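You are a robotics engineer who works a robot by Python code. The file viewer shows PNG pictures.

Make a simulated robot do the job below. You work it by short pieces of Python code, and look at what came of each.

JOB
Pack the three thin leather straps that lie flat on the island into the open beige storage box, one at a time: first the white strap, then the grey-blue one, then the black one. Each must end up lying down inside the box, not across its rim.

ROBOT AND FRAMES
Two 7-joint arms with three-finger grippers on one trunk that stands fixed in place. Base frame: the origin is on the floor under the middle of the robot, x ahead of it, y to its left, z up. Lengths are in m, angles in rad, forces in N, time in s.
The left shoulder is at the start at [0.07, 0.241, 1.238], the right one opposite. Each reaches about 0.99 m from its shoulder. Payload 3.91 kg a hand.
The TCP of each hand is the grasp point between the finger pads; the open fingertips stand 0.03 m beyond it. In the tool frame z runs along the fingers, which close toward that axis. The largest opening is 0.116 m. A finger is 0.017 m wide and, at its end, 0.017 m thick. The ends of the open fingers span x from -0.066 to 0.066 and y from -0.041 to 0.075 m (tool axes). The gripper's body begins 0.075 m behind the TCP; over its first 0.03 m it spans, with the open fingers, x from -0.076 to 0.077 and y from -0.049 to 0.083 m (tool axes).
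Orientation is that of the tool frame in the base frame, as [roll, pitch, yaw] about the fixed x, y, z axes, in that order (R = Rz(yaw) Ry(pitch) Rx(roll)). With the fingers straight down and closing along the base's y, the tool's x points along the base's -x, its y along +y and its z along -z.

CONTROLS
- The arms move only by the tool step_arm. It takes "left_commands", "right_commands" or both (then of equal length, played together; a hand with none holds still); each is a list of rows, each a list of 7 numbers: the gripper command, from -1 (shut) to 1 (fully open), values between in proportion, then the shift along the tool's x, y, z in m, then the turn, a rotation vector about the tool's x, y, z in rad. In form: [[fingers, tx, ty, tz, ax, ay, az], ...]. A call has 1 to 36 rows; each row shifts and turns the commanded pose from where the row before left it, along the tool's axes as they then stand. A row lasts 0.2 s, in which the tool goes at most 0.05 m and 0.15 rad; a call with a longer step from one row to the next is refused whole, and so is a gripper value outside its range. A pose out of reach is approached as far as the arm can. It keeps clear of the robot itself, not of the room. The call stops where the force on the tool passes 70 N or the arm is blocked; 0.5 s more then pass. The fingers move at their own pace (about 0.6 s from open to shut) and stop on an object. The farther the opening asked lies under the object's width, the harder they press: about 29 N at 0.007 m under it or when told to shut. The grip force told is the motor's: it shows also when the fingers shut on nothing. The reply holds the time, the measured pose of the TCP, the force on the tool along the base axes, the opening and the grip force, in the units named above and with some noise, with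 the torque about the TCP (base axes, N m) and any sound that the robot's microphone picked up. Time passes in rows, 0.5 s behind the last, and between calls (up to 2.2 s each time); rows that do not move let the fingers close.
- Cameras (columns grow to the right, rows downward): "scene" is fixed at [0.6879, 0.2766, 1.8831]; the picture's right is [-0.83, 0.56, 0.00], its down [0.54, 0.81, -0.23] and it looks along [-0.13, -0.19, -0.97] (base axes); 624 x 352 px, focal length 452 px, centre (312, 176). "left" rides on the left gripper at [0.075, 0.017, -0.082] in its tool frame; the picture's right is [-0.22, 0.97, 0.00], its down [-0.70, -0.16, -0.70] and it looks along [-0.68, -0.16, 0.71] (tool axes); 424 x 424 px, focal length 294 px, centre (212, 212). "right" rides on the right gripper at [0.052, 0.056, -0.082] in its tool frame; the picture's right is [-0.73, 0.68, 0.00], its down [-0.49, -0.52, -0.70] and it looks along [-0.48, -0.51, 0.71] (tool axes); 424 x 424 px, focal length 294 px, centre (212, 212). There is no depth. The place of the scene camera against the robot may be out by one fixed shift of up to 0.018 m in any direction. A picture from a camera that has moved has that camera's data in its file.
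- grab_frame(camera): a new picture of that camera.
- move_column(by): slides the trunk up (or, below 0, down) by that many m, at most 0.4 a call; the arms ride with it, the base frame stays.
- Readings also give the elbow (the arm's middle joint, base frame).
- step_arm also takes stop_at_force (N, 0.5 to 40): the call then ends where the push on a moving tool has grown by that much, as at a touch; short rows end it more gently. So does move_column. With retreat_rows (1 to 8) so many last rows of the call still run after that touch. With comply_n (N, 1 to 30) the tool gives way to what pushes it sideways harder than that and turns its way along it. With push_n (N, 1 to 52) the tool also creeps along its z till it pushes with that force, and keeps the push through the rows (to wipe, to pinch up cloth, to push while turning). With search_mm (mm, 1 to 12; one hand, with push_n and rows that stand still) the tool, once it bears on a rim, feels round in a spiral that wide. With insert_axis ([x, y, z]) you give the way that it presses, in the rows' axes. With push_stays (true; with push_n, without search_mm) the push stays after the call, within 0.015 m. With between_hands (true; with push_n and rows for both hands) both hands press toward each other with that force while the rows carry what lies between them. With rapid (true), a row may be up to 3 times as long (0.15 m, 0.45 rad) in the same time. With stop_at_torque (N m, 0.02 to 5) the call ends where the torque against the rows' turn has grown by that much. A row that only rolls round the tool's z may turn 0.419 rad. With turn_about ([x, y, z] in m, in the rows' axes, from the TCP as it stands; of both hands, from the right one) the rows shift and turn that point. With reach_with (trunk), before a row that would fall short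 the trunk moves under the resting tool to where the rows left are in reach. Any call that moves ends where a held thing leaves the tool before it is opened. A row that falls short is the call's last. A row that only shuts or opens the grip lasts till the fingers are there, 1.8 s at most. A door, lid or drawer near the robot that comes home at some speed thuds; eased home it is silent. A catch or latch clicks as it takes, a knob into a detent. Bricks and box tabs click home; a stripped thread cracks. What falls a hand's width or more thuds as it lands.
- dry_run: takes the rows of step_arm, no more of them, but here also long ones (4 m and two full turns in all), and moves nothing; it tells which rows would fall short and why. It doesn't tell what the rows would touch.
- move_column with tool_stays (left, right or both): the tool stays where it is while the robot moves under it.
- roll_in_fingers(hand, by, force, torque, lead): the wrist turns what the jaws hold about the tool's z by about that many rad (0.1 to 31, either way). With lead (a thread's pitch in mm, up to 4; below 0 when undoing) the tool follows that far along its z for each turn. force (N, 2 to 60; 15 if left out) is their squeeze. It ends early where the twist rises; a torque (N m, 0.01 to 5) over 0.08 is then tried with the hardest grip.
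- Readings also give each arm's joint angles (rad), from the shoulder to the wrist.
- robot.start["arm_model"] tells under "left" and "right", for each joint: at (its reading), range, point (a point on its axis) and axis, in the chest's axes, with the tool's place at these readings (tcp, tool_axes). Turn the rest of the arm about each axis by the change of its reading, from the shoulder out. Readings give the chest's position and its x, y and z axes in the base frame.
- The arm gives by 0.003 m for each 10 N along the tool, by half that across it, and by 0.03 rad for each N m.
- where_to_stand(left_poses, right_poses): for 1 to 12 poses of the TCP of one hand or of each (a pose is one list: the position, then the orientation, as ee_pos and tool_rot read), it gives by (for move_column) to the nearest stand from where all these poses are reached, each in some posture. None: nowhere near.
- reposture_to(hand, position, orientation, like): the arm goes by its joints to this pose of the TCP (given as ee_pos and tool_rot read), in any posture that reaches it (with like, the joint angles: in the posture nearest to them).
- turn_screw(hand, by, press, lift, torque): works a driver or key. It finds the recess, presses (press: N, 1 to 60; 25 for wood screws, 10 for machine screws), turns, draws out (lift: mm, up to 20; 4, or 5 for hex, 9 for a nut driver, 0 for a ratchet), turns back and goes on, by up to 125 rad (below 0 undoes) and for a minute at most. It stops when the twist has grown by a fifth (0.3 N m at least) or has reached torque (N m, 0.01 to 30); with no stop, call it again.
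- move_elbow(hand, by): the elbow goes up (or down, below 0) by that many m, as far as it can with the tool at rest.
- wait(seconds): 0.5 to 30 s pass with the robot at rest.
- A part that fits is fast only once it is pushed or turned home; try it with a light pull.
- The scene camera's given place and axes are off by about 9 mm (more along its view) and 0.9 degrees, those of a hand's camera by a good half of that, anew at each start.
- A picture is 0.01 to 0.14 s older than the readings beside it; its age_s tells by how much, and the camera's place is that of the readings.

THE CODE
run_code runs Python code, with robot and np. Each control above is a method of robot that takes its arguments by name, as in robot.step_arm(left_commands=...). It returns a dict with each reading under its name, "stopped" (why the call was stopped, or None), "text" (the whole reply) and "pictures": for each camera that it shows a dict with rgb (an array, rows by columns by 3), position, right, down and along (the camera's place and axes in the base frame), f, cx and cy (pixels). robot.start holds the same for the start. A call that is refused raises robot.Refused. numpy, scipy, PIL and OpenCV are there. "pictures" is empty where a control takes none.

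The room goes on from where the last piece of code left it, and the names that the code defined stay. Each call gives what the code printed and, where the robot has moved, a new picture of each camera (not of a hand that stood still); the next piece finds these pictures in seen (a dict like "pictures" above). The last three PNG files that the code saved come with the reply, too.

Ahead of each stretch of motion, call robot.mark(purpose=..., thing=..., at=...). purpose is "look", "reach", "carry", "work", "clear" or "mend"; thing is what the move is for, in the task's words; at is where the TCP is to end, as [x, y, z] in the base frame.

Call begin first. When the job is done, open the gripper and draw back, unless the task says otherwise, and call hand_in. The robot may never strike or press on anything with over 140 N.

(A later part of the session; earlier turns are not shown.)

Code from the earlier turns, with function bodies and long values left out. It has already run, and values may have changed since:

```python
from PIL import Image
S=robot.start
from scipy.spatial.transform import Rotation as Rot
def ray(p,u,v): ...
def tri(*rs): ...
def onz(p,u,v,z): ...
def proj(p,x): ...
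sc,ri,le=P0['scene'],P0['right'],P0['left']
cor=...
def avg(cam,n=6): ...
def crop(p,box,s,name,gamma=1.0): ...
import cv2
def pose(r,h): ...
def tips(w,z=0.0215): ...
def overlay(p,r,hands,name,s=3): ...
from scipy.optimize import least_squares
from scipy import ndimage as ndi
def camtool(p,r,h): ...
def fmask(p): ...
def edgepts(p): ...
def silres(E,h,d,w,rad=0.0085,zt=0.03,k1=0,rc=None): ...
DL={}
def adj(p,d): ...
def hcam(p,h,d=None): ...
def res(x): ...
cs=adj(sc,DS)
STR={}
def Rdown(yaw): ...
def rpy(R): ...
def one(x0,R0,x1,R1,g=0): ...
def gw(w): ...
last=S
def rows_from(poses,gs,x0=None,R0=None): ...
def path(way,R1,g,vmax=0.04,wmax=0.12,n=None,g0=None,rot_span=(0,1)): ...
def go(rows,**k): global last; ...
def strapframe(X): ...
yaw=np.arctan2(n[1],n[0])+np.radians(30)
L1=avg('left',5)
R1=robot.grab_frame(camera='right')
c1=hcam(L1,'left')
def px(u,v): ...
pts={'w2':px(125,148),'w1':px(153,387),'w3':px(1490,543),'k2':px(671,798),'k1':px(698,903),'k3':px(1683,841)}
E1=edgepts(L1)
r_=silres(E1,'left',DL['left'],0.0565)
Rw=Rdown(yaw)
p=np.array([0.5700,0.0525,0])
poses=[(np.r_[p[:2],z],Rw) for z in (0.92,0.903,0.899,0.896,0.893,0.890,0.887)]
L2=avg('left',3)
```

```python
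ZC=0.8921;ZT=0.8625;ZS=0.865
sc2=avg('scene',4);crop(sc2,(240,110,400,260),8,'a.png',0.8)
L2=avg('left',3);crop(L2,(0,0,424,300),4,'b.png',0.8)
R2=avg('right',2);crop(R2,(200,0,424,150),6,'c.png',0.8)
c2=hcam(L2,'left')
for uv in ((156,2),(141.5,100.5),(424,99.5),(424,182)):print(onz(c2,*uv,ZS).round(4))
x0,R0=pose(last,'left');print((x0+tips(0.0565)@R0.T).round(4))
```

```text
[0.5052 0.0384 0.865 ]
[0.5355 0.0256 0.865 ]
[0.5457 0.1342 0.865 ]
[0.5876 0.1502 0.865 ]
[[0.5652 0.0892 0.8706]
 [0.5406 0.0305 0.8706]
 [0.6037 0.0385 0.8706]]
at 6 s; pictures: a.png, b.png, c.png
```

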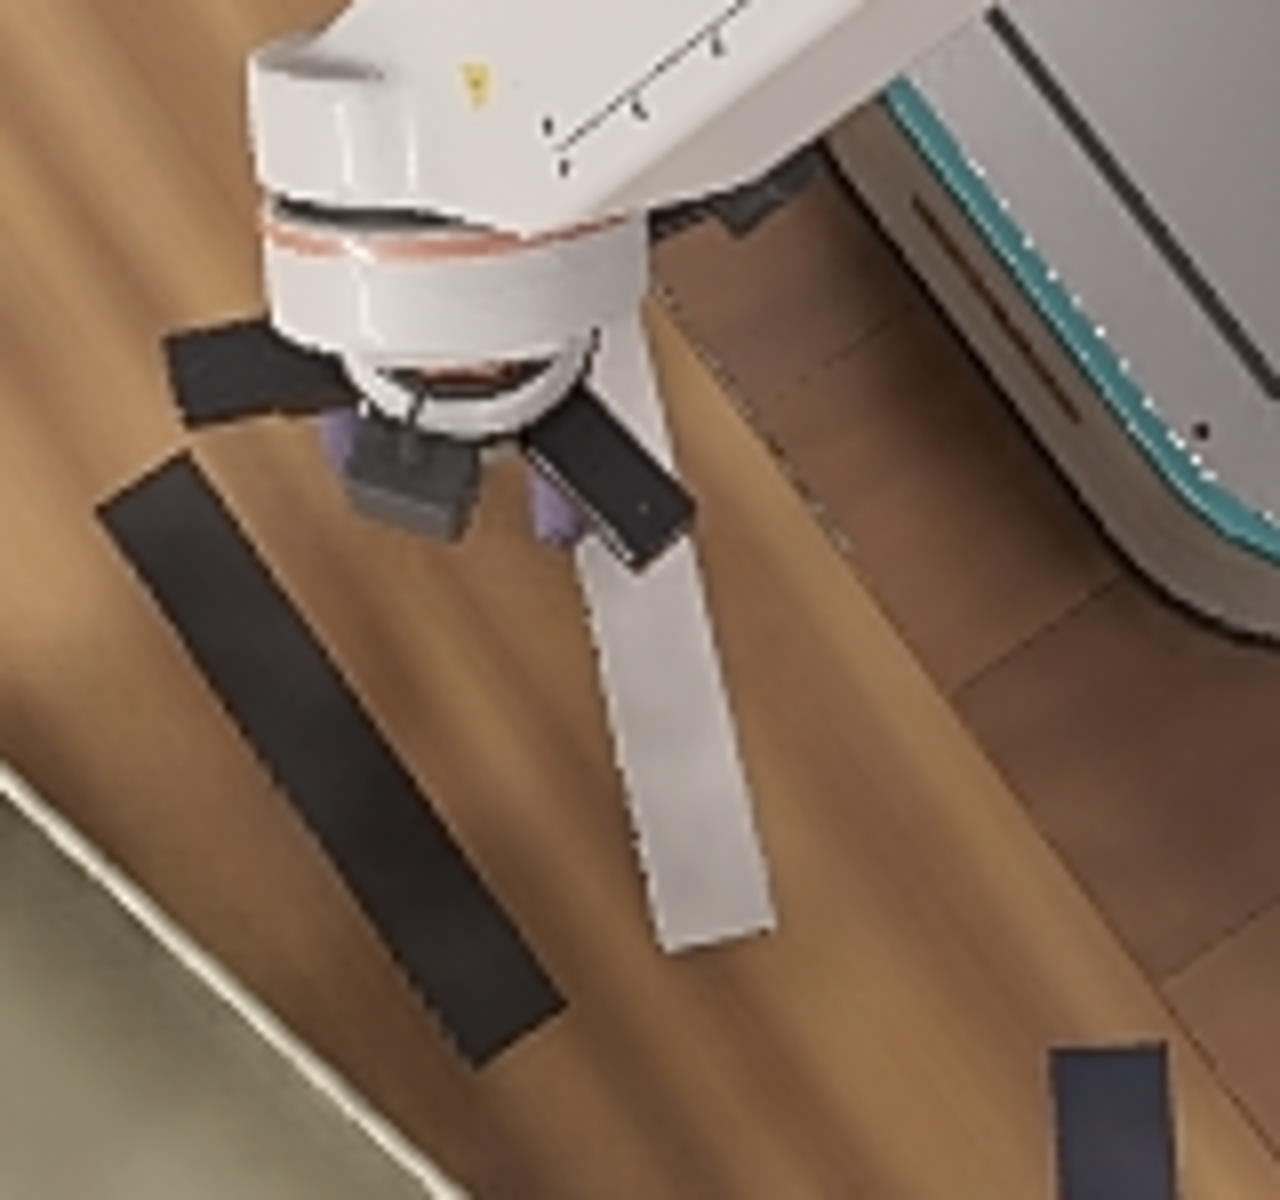

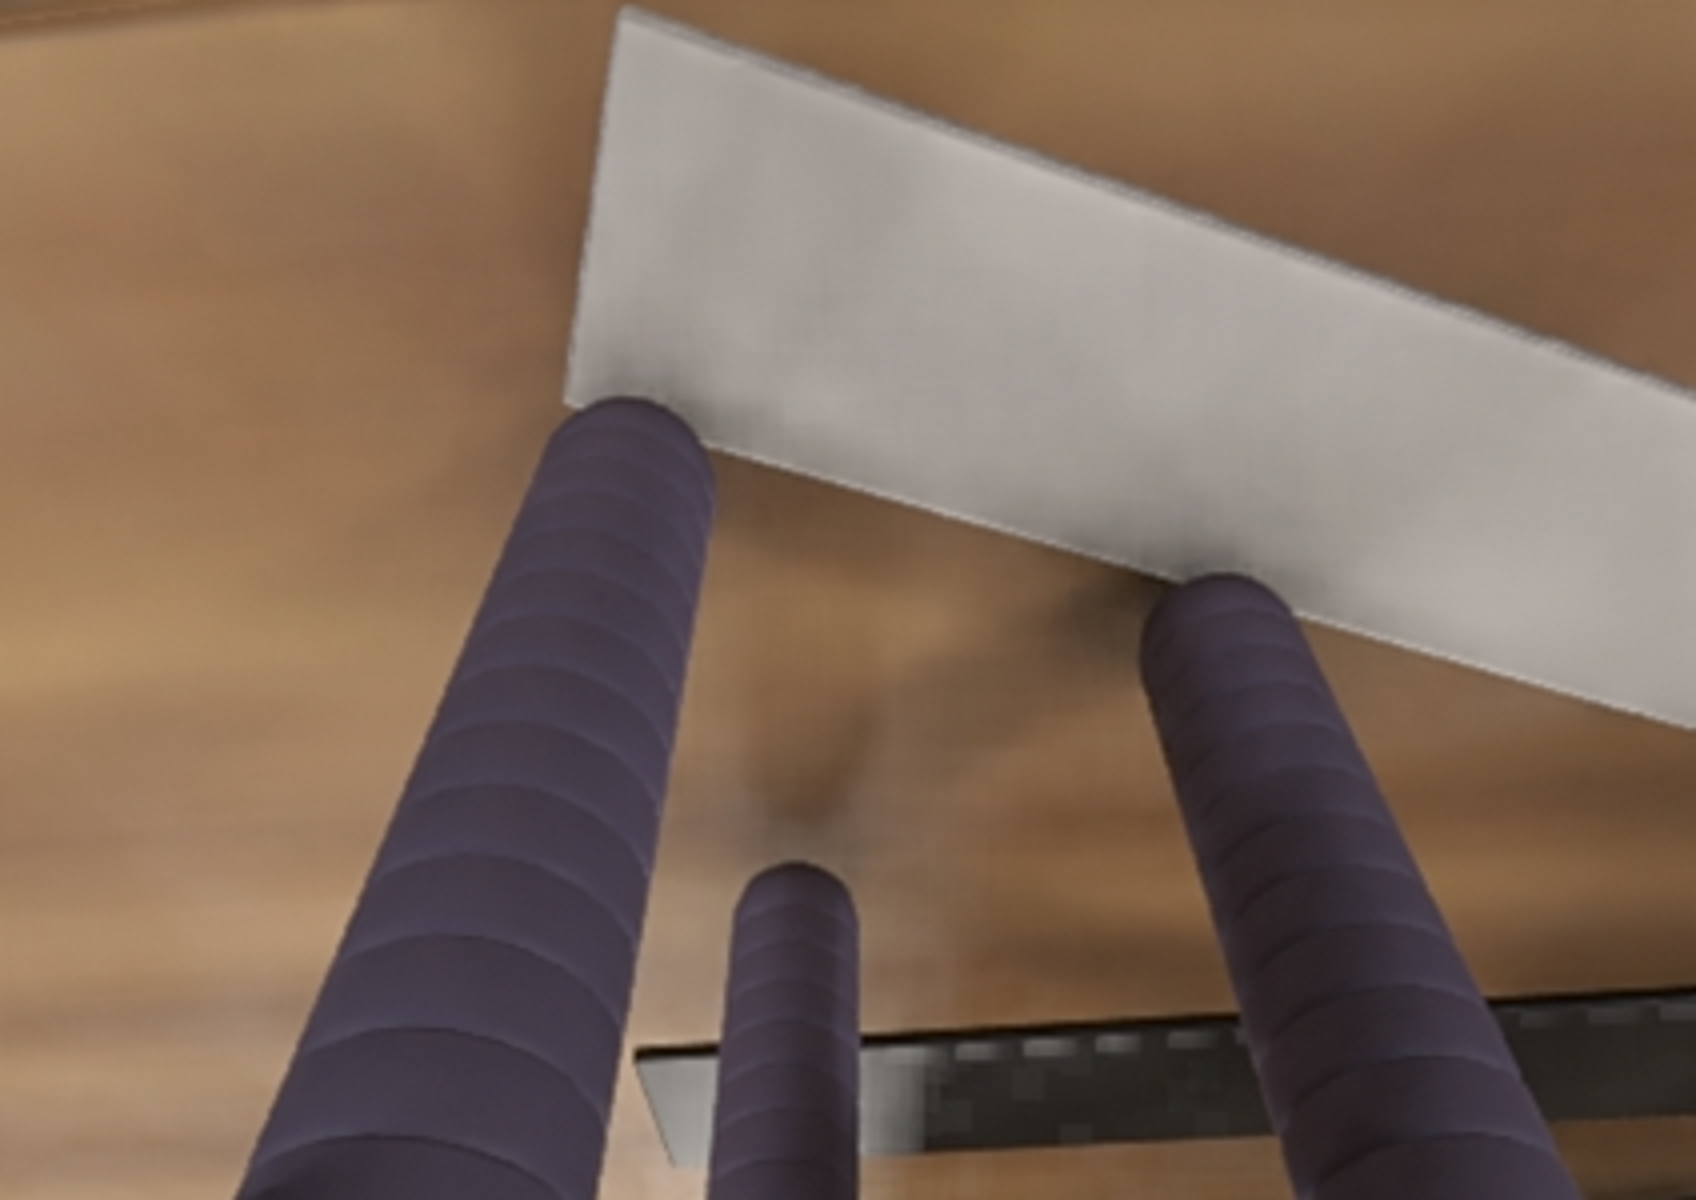

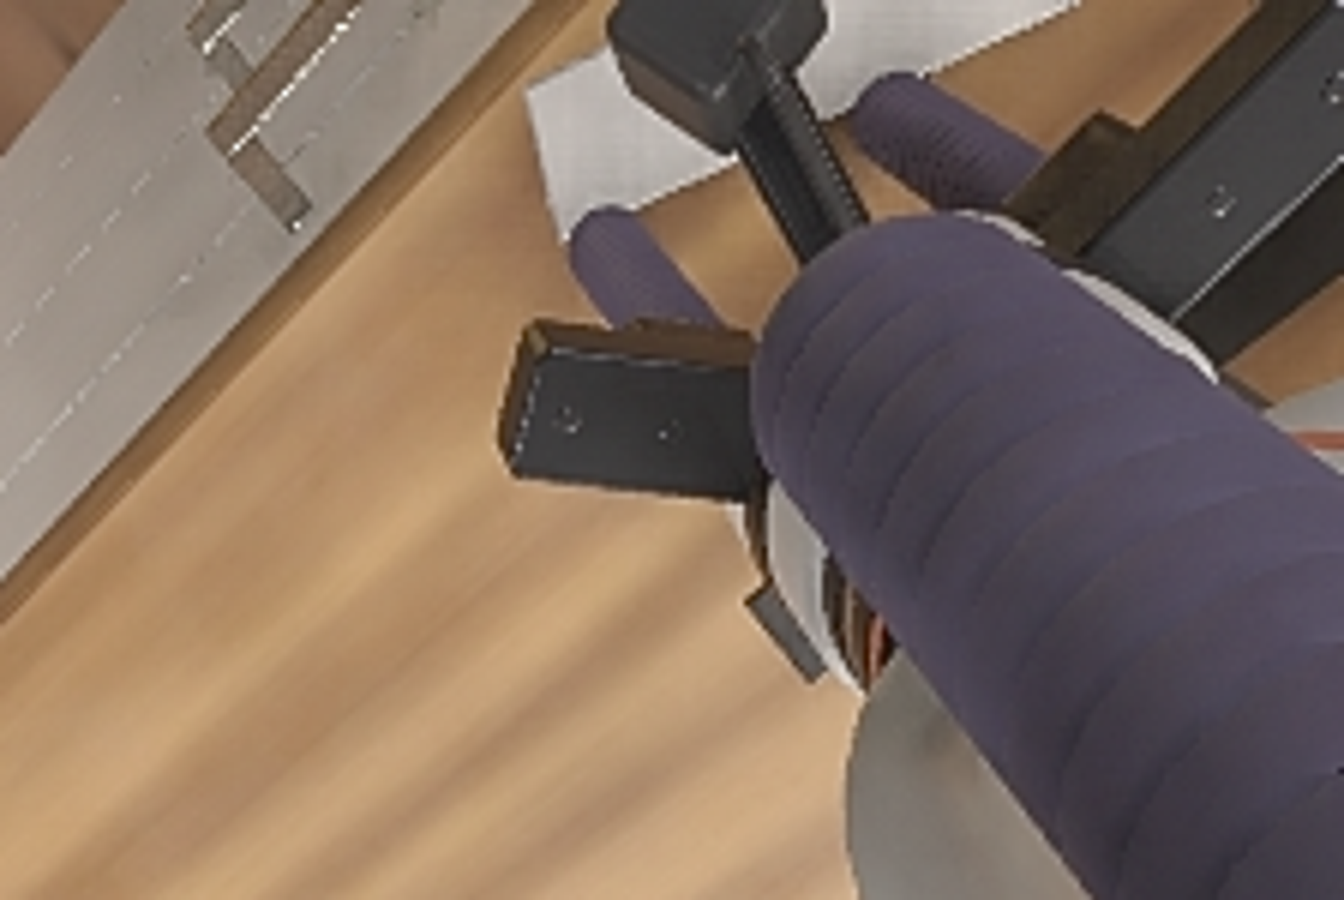

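```python
e3=onz(cs,240+776/8,110+930/8,ZS);e4=onz(cs,240+666/8,110+953/8,ZS)
Xw=np.array([onz(c2,141.5,100.5,ZS),onz(c2,155,4,ZS),e3,e4]);print(Xw.round(4))
c,a,n=strapframe(Xw);print(c,a)
yaw=np.arctan2(n[1],n[0])+np.radians(30);Rw=Rdown(yaw)
t=c-0.007*n;x0,R0=pose(last,'left');print(t,np.degrees(yaw))
robot.mark(purpose='mend',thing='white strap',at=[float(t[0]),float(t[1]),ZC])
def mix(s,z):return np.r_[(x0+(t-x0)*s)[:2],z]
poses=[(mix(s,z),Rw) for s,z in ((0,0.902),(0.12,0.912),(0.45,0.916),(0.8,0.914),(0.97,0.908),(1,0.902))]
go(rows_from(poses,[gw(0.056)]*len(poses)))
L3=avg('left',2);c3=hcam(L3,'left')
im=cv2.resize(L3['rgb'],None,fx=3,fy=3,interpolation=cv2.INTER_CUBIC)
cv2.polylines(im,[np.array([proj(c3,X)*3 for X in Xw]).astype(np.int32)],True,(0,255,0),1);Image.fromarray(im).save('a.png')
```

```text
[[0.5355 0.0256 0.865 ]
 [0.5057 0.038  0.865 ]
 [0.58   0.2228 0.865 ]
 [0.6097 0.2102 0.865 ]]
[0.5577167  0.12415143 0.865     ] [0.37313457 0.92777723 0.        ]
[0.55122226 0.12676338 0.865     ] 8.090935433464464
stopped None pos [0.5504, 0.1275, 0.9027] rot [-3.141, -0.002, -3.0] F [0.4, -0.4, 0.2] M [-0.01, -0.01, -0.01] w 0.0565 gf 0.0 t 8.0
   left joints allow a turn about the tool's z of: [4.712, -1.047]
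at 8 s; pictures: scene, left, a.png
```

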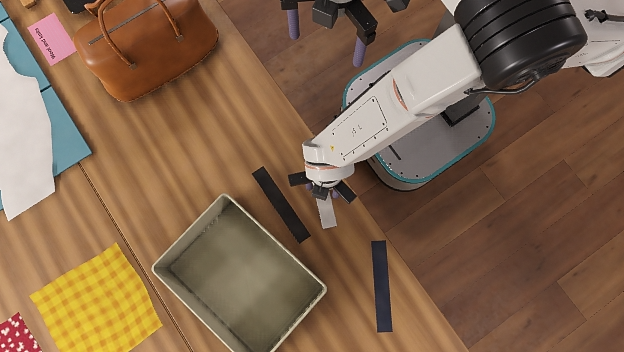

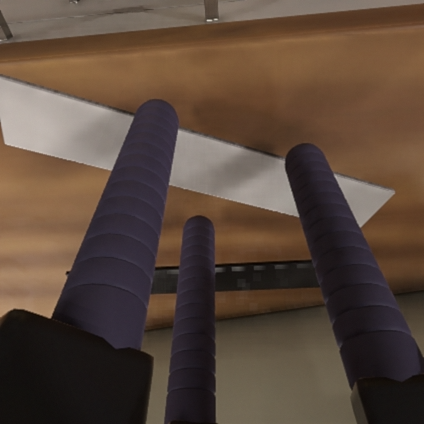

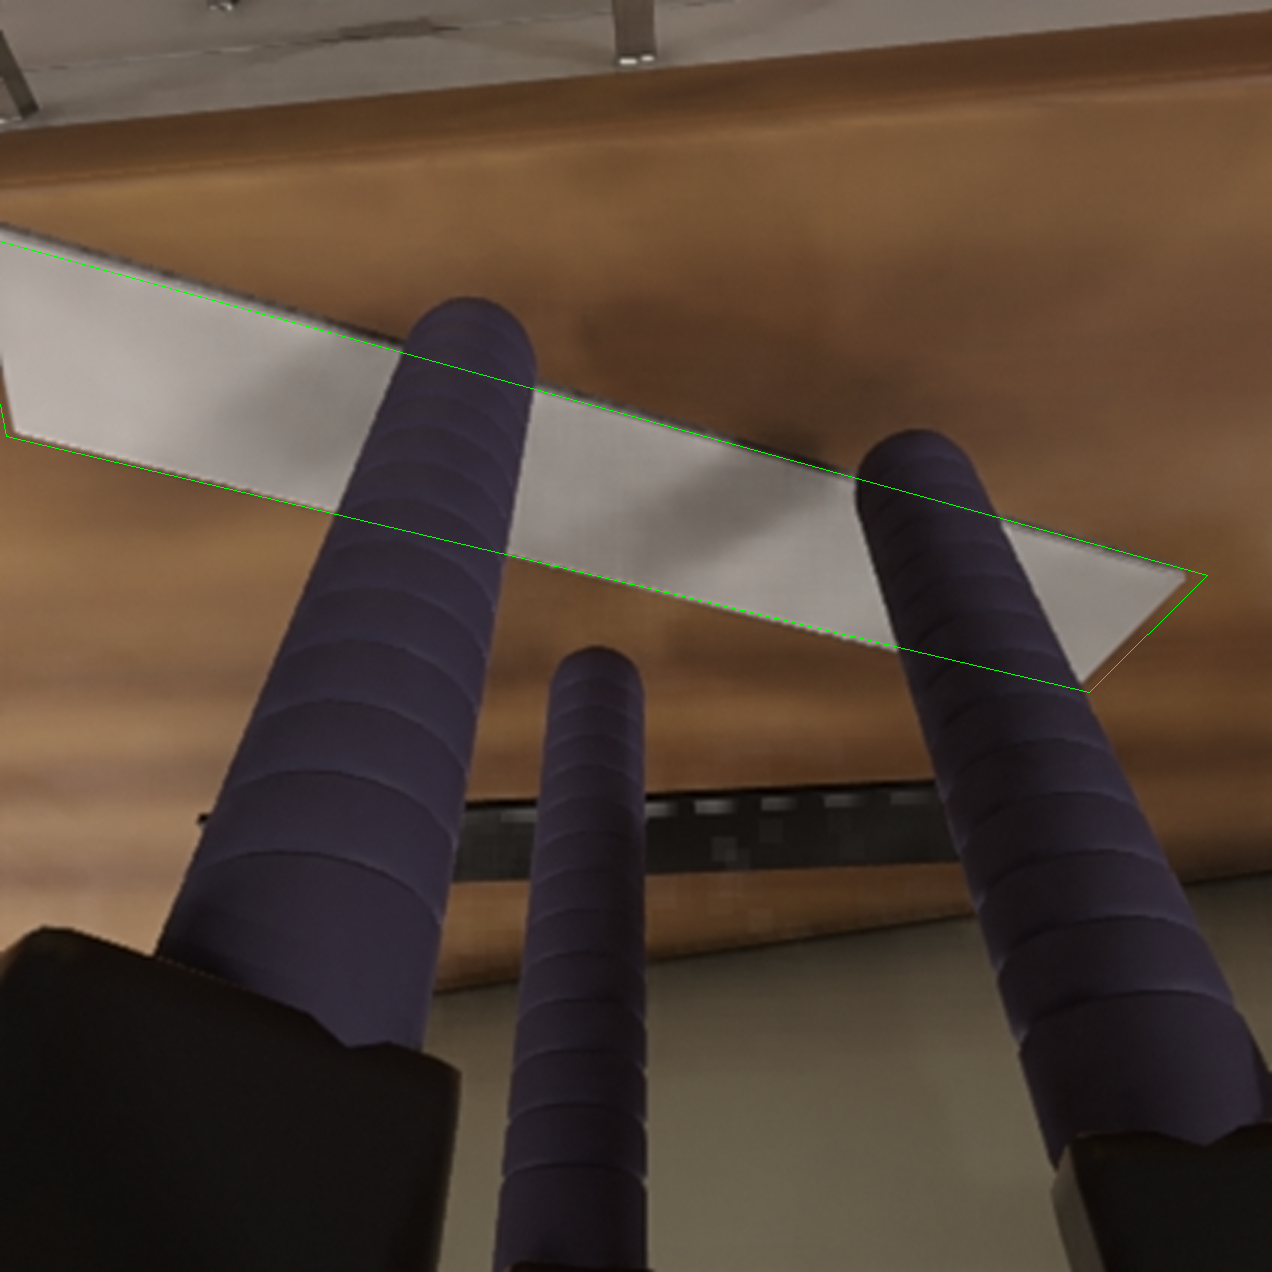

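```python
robot.mark(purpose='reach',thing='white strap',at=[float(t[0]),float(t[1]),ZC])
poses=[(np.r_[t[:2],z],Rw) for z in (0.897,0.894,0.892,0.890,0.888,0.886)]
go(rows_from(poses,[gw(0.056)]*len(poses)),stop_at_force=3)
L4=avg('left',2);crop(L4,(0,40,424,300),4,'a.png',0.8)
```

```text
stopped stopped in row 6 (left hand): the force on the tool changed by as much as was asked; the commanded pose now lies on the row's line, as far along as the tool got pos [0.5526, 0.1271, 0.8902] rot [-3.141, -0.002, -3.0] F [0.4, 0.3, 0.7] M [0.02, 0.01, 0.01] w 0.0565 gf 0.1 t 9.9
   left joints allow a turn about the tool's z of: [4.712, -1.047]
   stopped in row 6 (left hand): the force on the tool changed by as much as was asked; the commanded pose now lies on the row's line, as far along as the tool got
at 10 s; pictures: scene, left, a.png
```

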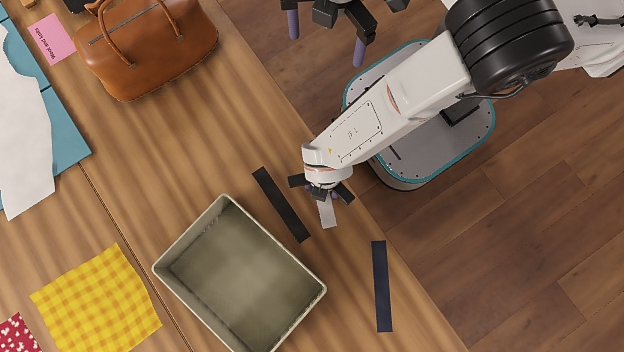

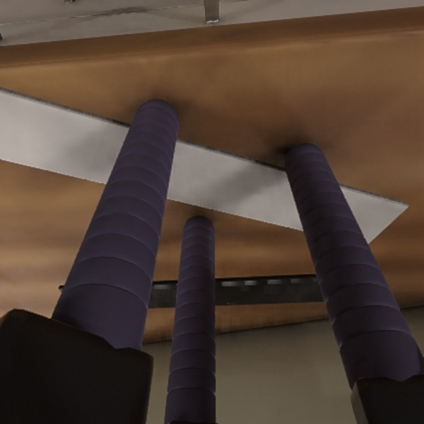

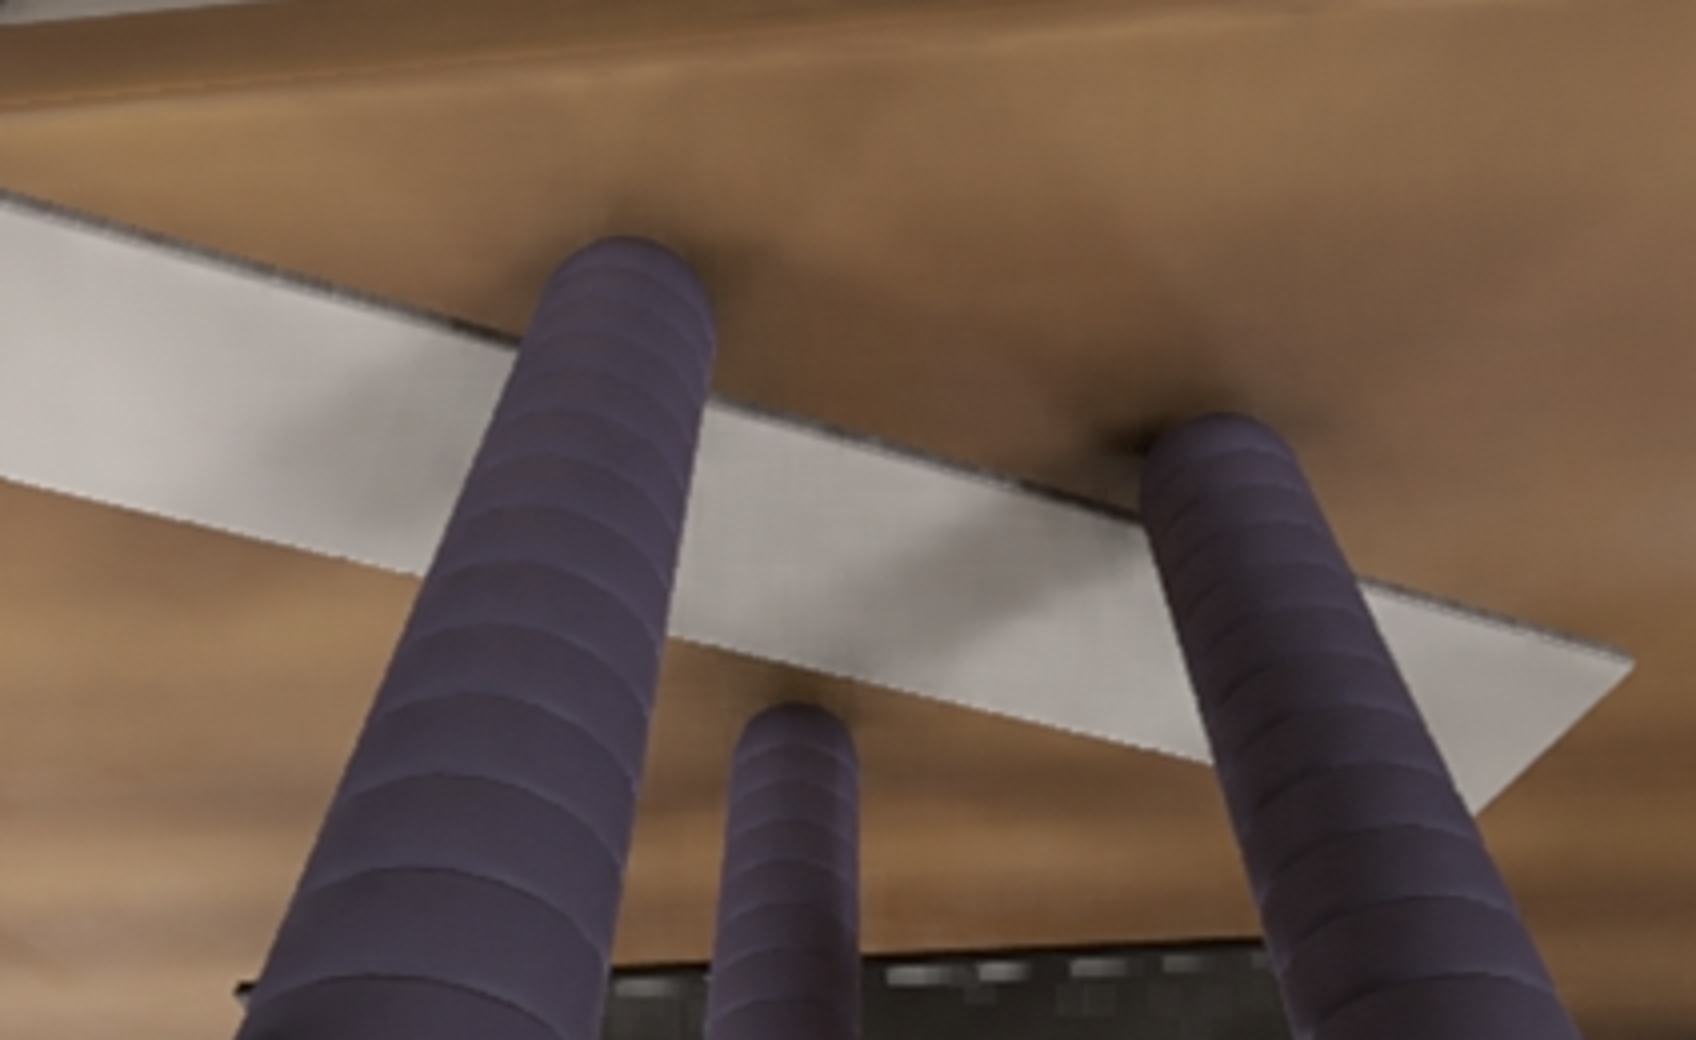

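```python
ZC=0.8902;ZT=0.860;ZS=0.863
rows=[[gw(w),0,0,0,0,0,0] for w in (0.056,0.056,0.050,0.045,0.041,0.038,0.038,0.038)]
go(rows,push_n=4)
L5=avg('left',2);crop(L5,(0,40,424,300),4,'a.png',0.8)
```

```text
stopped None pos [0.5504, 0.1258, 0.8922] rot [-3.139, 0.0, -3.002] F [-0.6, -0.2, 5.8] M [-0.03, -0.04, -0.04] w 0.0386 gf 2.5 t 11.8
   left joints allow a turn about the tool's z of: [4.712, -1.047]
at 12 s; pictures: scene, left, a.png
```

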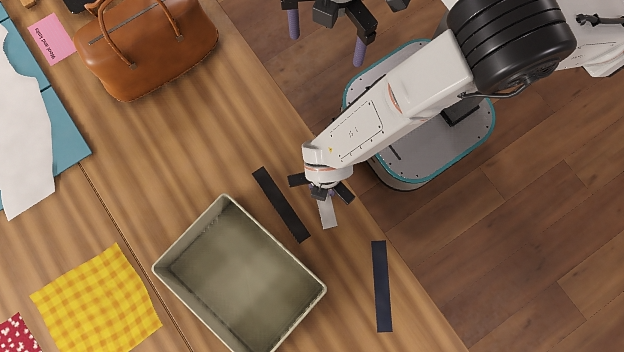

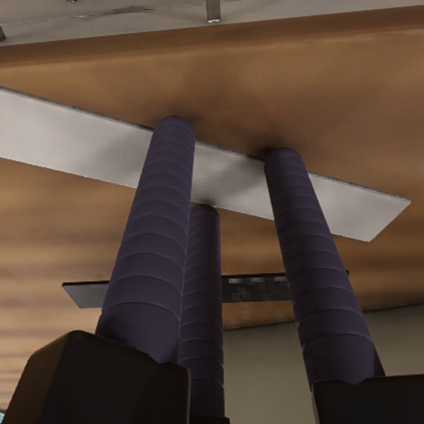

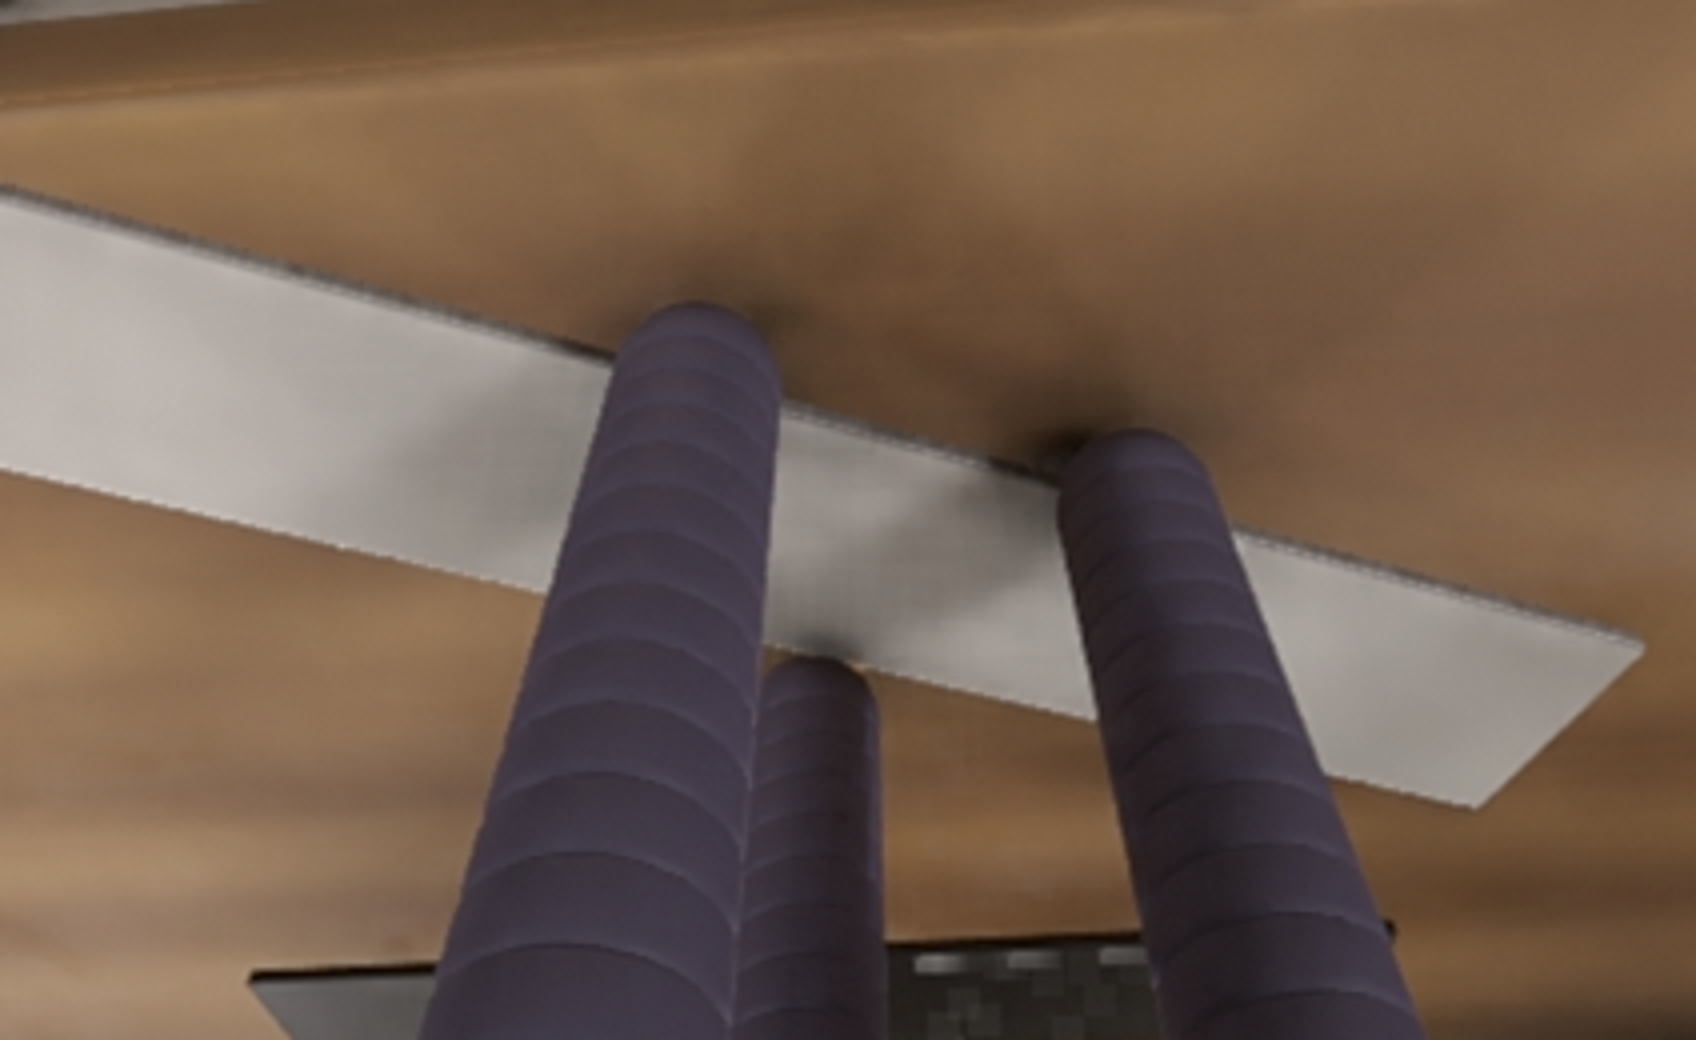

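```python
def campos(n=12):
    return np.array([robot.grab_frame(camera='left')['pictures']['left']['position'] for _ in range(n)])
cp=campos();print(cp.mean(0),cp.std(0));print(L4['position'],L5['position'],L2['position'])
L5=avg('left',8)
crop(L5,(300,160,424,260),12,'a.png',0.8)
crop(L5,(0,70,130,180),12,'b.png',0.8)
c5=hcam(L5,'left')
print(last['text'])
```

```text
[0.4749 0.1331 0.9742] [5.55111512e-17 0.00000000e+00 1.11022302e-16]
[0.4757 0.132  0.9709] [0.4749 0.1331 0.9742] [0.494  0.0607 0.9756]
time: 11.8
left_ee_pos: [0.5504, 0.1258, 0.8922]
left_tool_rot: [-3.139, 0.0, -3.002]
left_wrist_force: [-0.6, -0.2, 5.8]
left_mean force: [0.1, 0.31, 5.26]
left_moment: [-0.03, -0.04, -0.04]
left_grip_width: 0.0386
left_grip_force: 2.5
left_joint angles: [2.304, -0.129, 0.188, 1.866, 0.0, -0.499, 0.602]
left_elbow: [0.3652, 0.188, 1.4585]
right_ee_pos: [0.433, -0.0267, 1.2393]
right_tool_rot: [-3.141, -0.003, 3.141]
right_wrist_force: [-0.1, -0.6, 0.4]
right_mean force: [0.09, 0.05, -0.16]
right_moment: [0.03, 0.01, -0.01]
right_grip_width: 0.116
right_grip_force: 0.0
right_joint angles: [2.395, 0.52, 1.299, 1.963, 1.728, 1.787, -2.388]
right_elbow: [0.303, -0.3989, 1.4755]
left joints allow a turn about the tool's z of: [4.712, -1.047]
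trunk travel left (down, up): [-0.775, 0.065]
chest position: [0.0048, -0.0015, 1.2387]
chest axes: [[1.0, 0.0, -0.0034], [0.0, 1.0, 0.0005], [0.0034, -0.0005, 1.0]]
at 12 s; pictures: a.png, b.png
```

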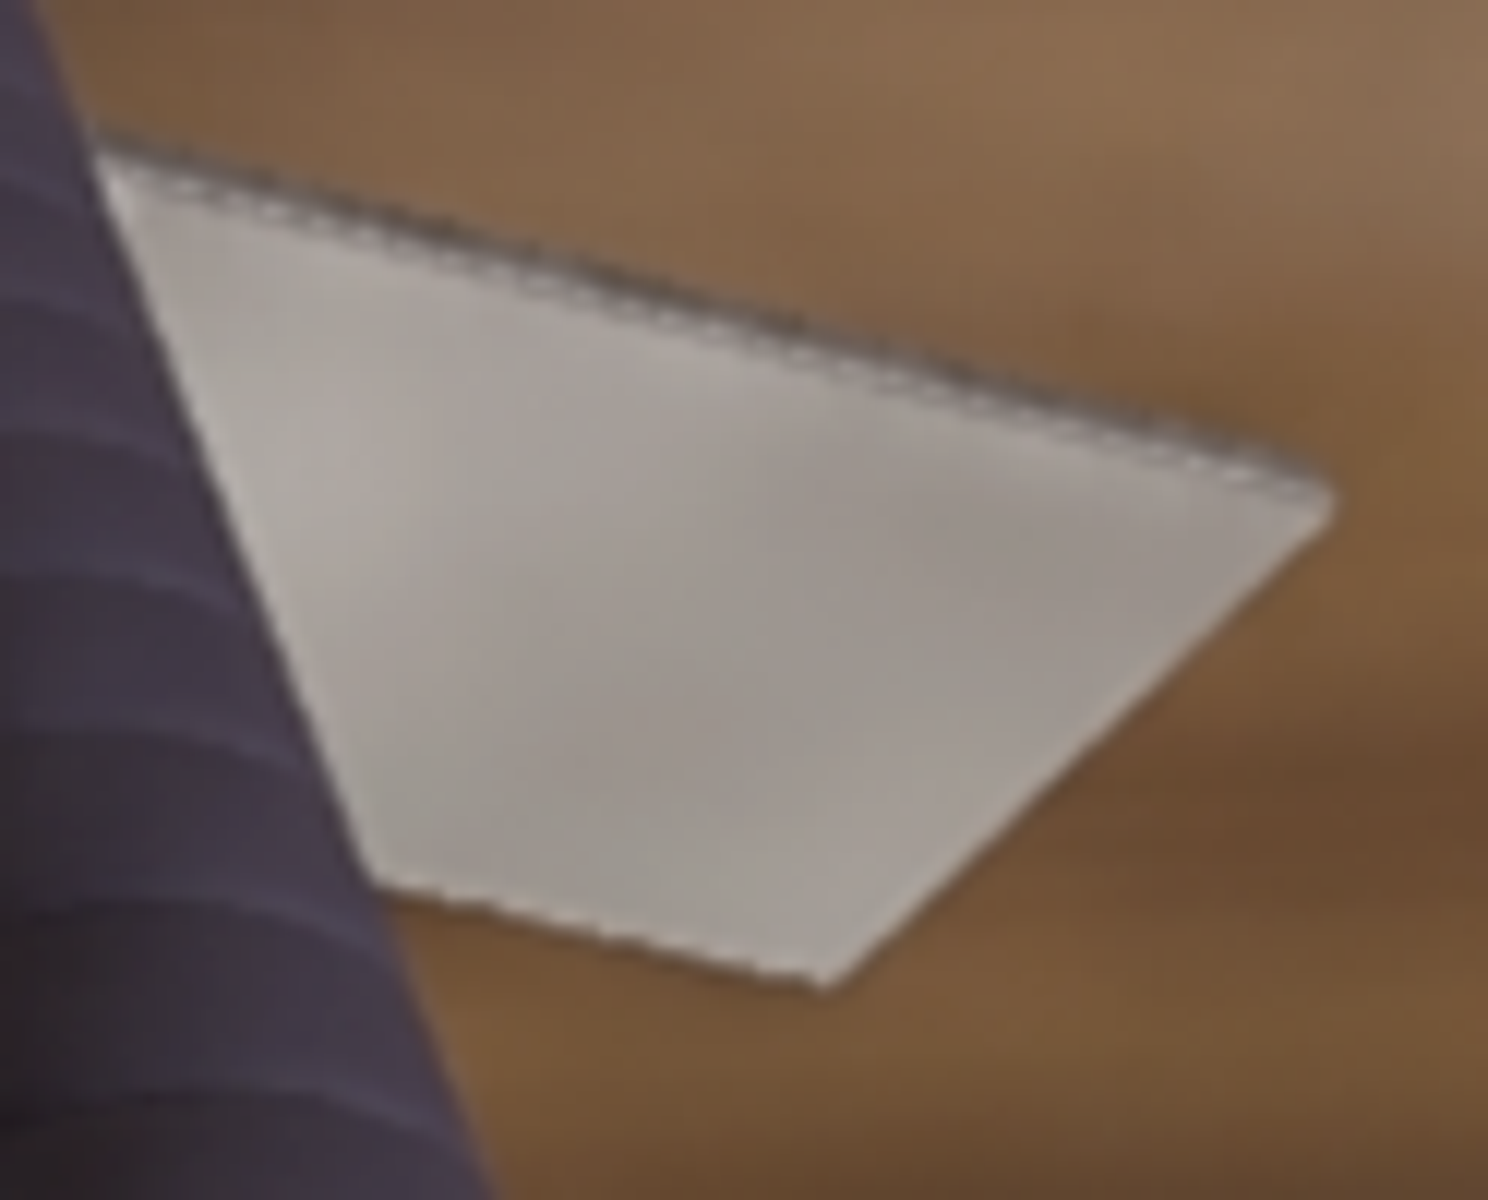

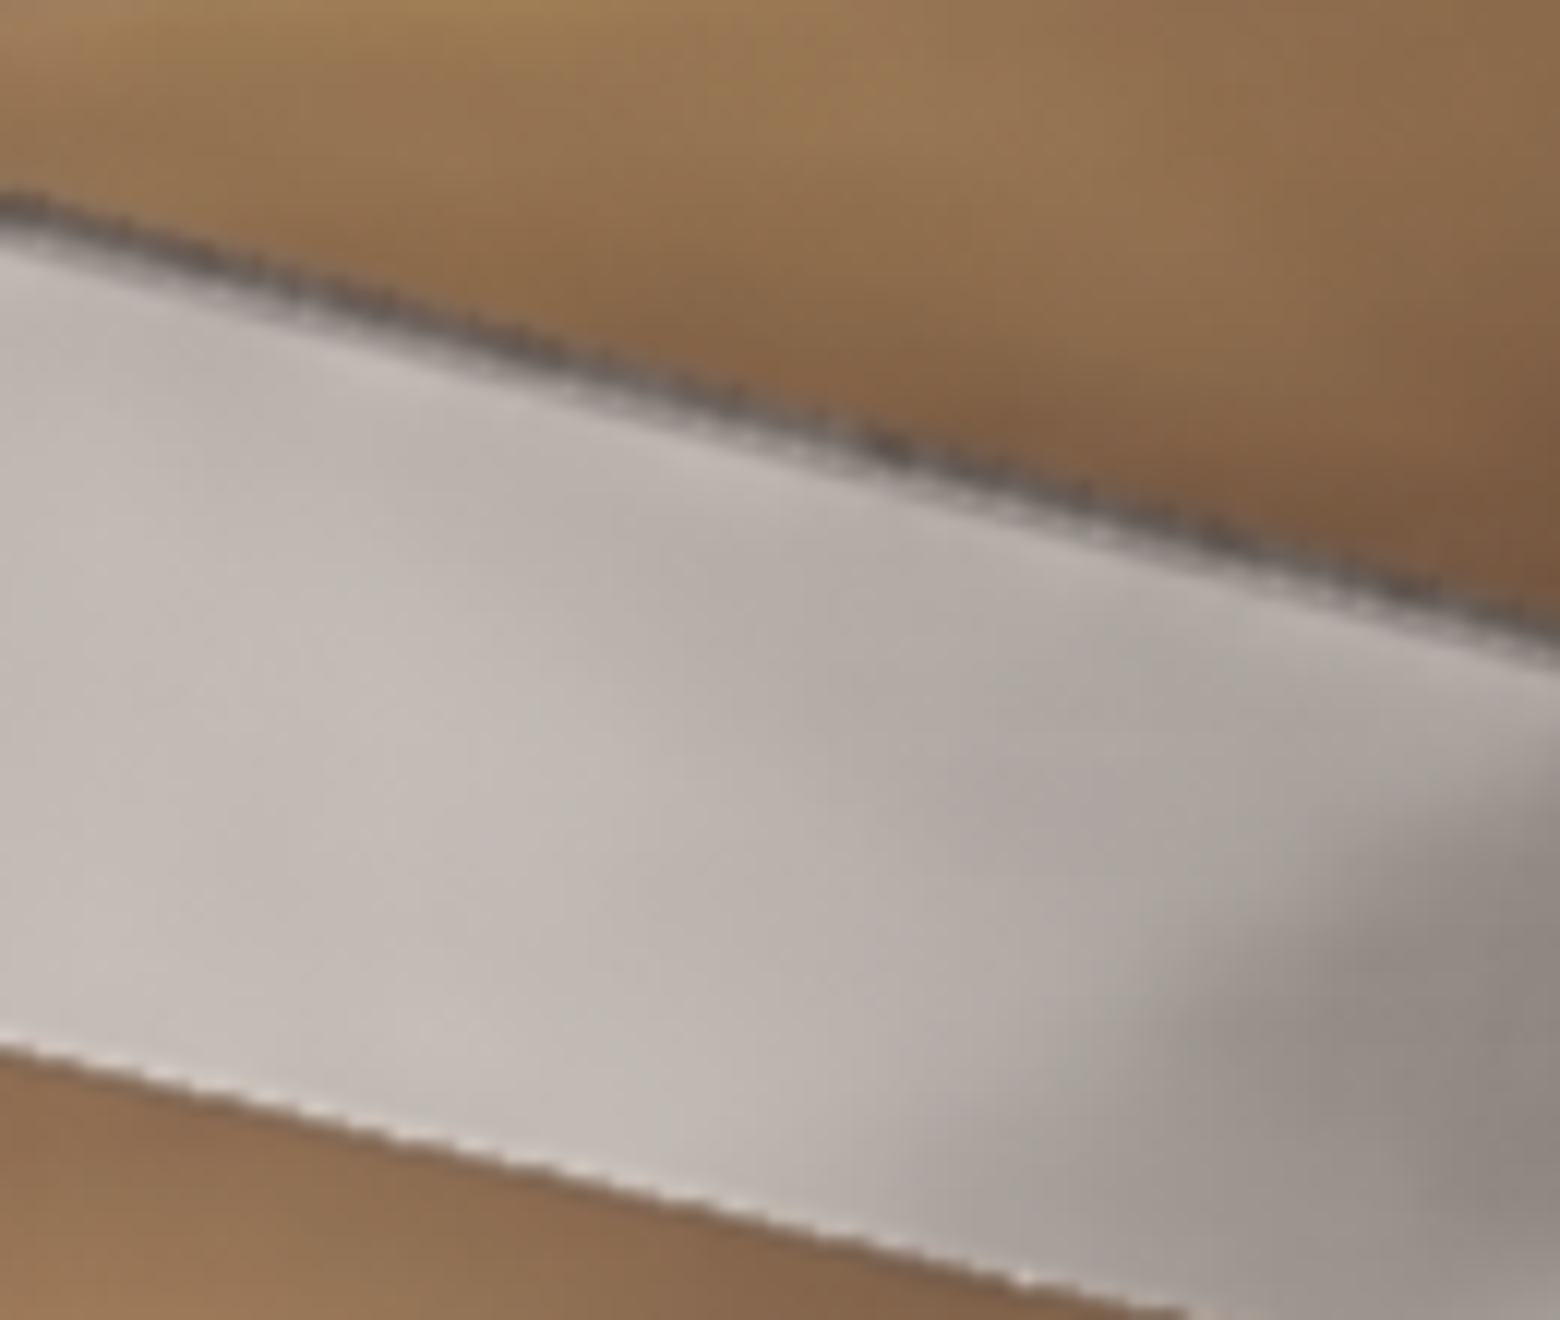

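```python
def register(A,B,zt=0.861):
    ca=hcam(A,'left')
    def bad(p):
        a=p['rgb'].astype(float);m=(a[...,2]>a[...,0]*0.85)&(a.sum(2)>260)
        return ndi.binary_dilation(fmask(p)|m,iterations=7)
    m=~(bad(A)|bad(B));m[:62]=False;m[305:]=False;m[:,:8]=False;m[:,-8:]=False
    m[85:260,120:350]&=False
    def hp(p):
        g=np.log(p['rgb'].astype(float).mean(2)+10);return ndi.gaussian_filter(g,1.2)-ndi.gaussian_filter(g,5)
    ga,gb=hp(A),hp(B);v,u=np.nonzero(m)
    D=np.c_[(u+.5-212)/293.6,(v+.5-212)/293.6,np.ones(len(u))]@np.array([ca['right'],ca['down'],ca['along']])
    X=ca['position']+D*((zt-ca['position'][2])/D[:,2])[:,None]
    def f(d):
        cb=adj(ca,d);q=(X-cb['position'])@np.array([cb['right'],cb['down'],cb['along']]).T
        return np.r_[(ndi.map_coordinates(gb,[q[:,1]/q[:,2]*293.6+211.5,q[:,0]/q[:,2]*293.6+211.5],order=1,mode='nearest')-ga[v,u])/0.01,d[3:]/0.0005]
    s=least_squares(f,np.zeros(6)+1e-4,x_scale=0.001,diff_step=None,loss='soft_l1');return s.x.round(4)
print(register(L4,L5))
AM=S['arm_model']['left']
def fk(q,r):
    R=np.eye(3);t=np.zeros(3)
    for i in range(7):
        Ri=Rot.from_rotvec(np.array(AM['axis'][i])*(q[i]-AM['at'][i])).as_matrix();p=np.array(AM['point'][i])
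        t=t+R@(p-Ri@p);R=R@Ri
    C=np.array(r['chest axes']).T
    return np.array(r['chest position'])+C@(R@np.array(AM['tcp'])+t)
print(fk(last['left_joint angles'],last))
Image.fromarray(np.dstack([L4['rgb'].mean(2),L5['rgb'].mean(2),L5['rgb'].mean(2)]).astype(np.uint8)).resize((1272,1272),Image.BICUBIC).save('a.png')
```

```text
[-0.0011 -0.0024 -0.0016 -0.0184 -0.007   0.0025]
[0.54862282 0.12478848 0.89584381]
at 12 s; pictures: a.png
```

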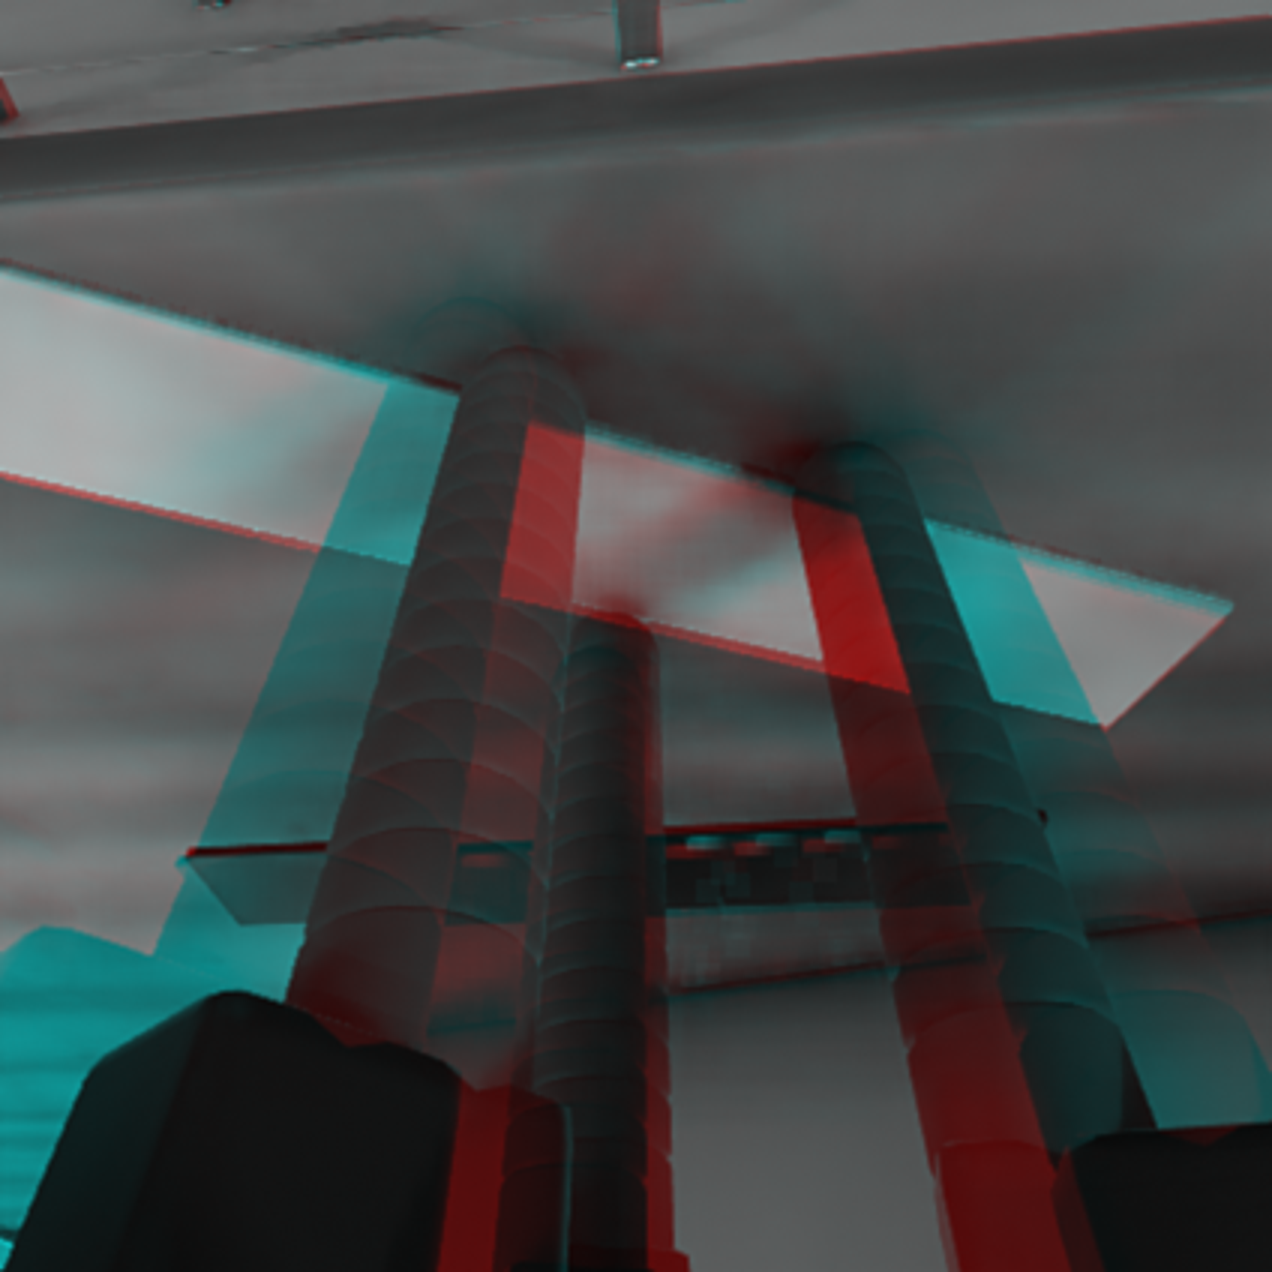

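```python
c4=hcam(L4,'left');c3=hcam(L3,'left')
crop(L5,(0,0,424,110),4,'a.png',0.7)
g=L5['rgb'].astype(float).mean(2)
for u in (10,100,200,300,410):
    col=g[:,u-3:u+4].mean(1);v0=int(66-u*0.088);print(u,v0,col[v0-8:v0+8].round(0))
for cam,uvs in ((c4,[(0,66.5),(424,29.5)]),(c5,[(0,66.5),(424,29.5)]),(c3,[(0,61.5),(424,25)]),(c2,[(0,10),(110,0)])):
    print([onz(cam,*uv,0.860).round(4) for uv in uvs])
print('strap',[onz(c5,*uv,0.863).round(4) for uv in ((411,202.5),(369,242.5),(0,90),(0,157))])
x0,R0=pose(last,'left')
for x,yw in (([0.522,0.157,0.891],-30),([0.467,0.127,0.885],-30),([0.467,0.127,0.96],-30),([0.5,0.13,1.02],-20),([0.467,0.107,0.885],-30),([0.447,0.127,0.885],-30)):
    print(x,robot.dry_run(left_commands=[one(x0,R0,x,Rdown(np.radians(yw)))])['text'])
```

```text
10 65 [ 60.  62.  63.  65.  67.  71.  78.  80.  78.  84.  96. 104. 106. 106.
 105. 103.]
100 57 [63. 63. 64. 66. 68. 71. 77. 75. 77. 83. 87. 91. 93. 96. 96. 95.]
200 48 [61. 60. 60. 64. 68. 73. 76. 76. 78. 83. 85. 86. 87. 89. 89. 86.]
300 39 [60. 60. 62. 65. 68. 73. 74. 74. 78. 83. 85. 87. 90. 93. 94. 93.]
410 29 [56. 57. 58. 60. 65. 69. 67. 69. 78. 87. 92. 95. 92. 85. 84. 83.]
[array([0.501, 0.05 , 0.86 ]), array([0.5018, 0.1969, 0.86  ])]
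[array([0.501 , 0.0481, 0.86  ]), array([0.5022, 0.1994, 0.86  ])]
[array([0.5016, 0.0425, 0.86  ]), array([0.5027, 0.2057, 0.86  ])]
[array([ 0.5029, -0.0147,  0.86  ]), array([0.5038, 0.0227, 0.86  ])]
strap [array([0.581 , 0.2226, 0.863 ]), array([0.6117, 0.2101, 0.863 ]), array([0.5082, 0.0453, 0.863 ]), array([0.5369, 0.0276, 0.863 ])]
[0.522, 0.157, 0.891] every row is in reach
[0.467, 0.127, 0.885] every row is in reach
[0.467, 0.127, 0.96] every row is in reach
[0.5, 0.13, 1.02] every row is in reach
[0.467, 0.107, 0.885] every row is in reach
[0.447, 0.127, 0.885] every row is in reach
at 12 s; pictures: scene, a.png
```

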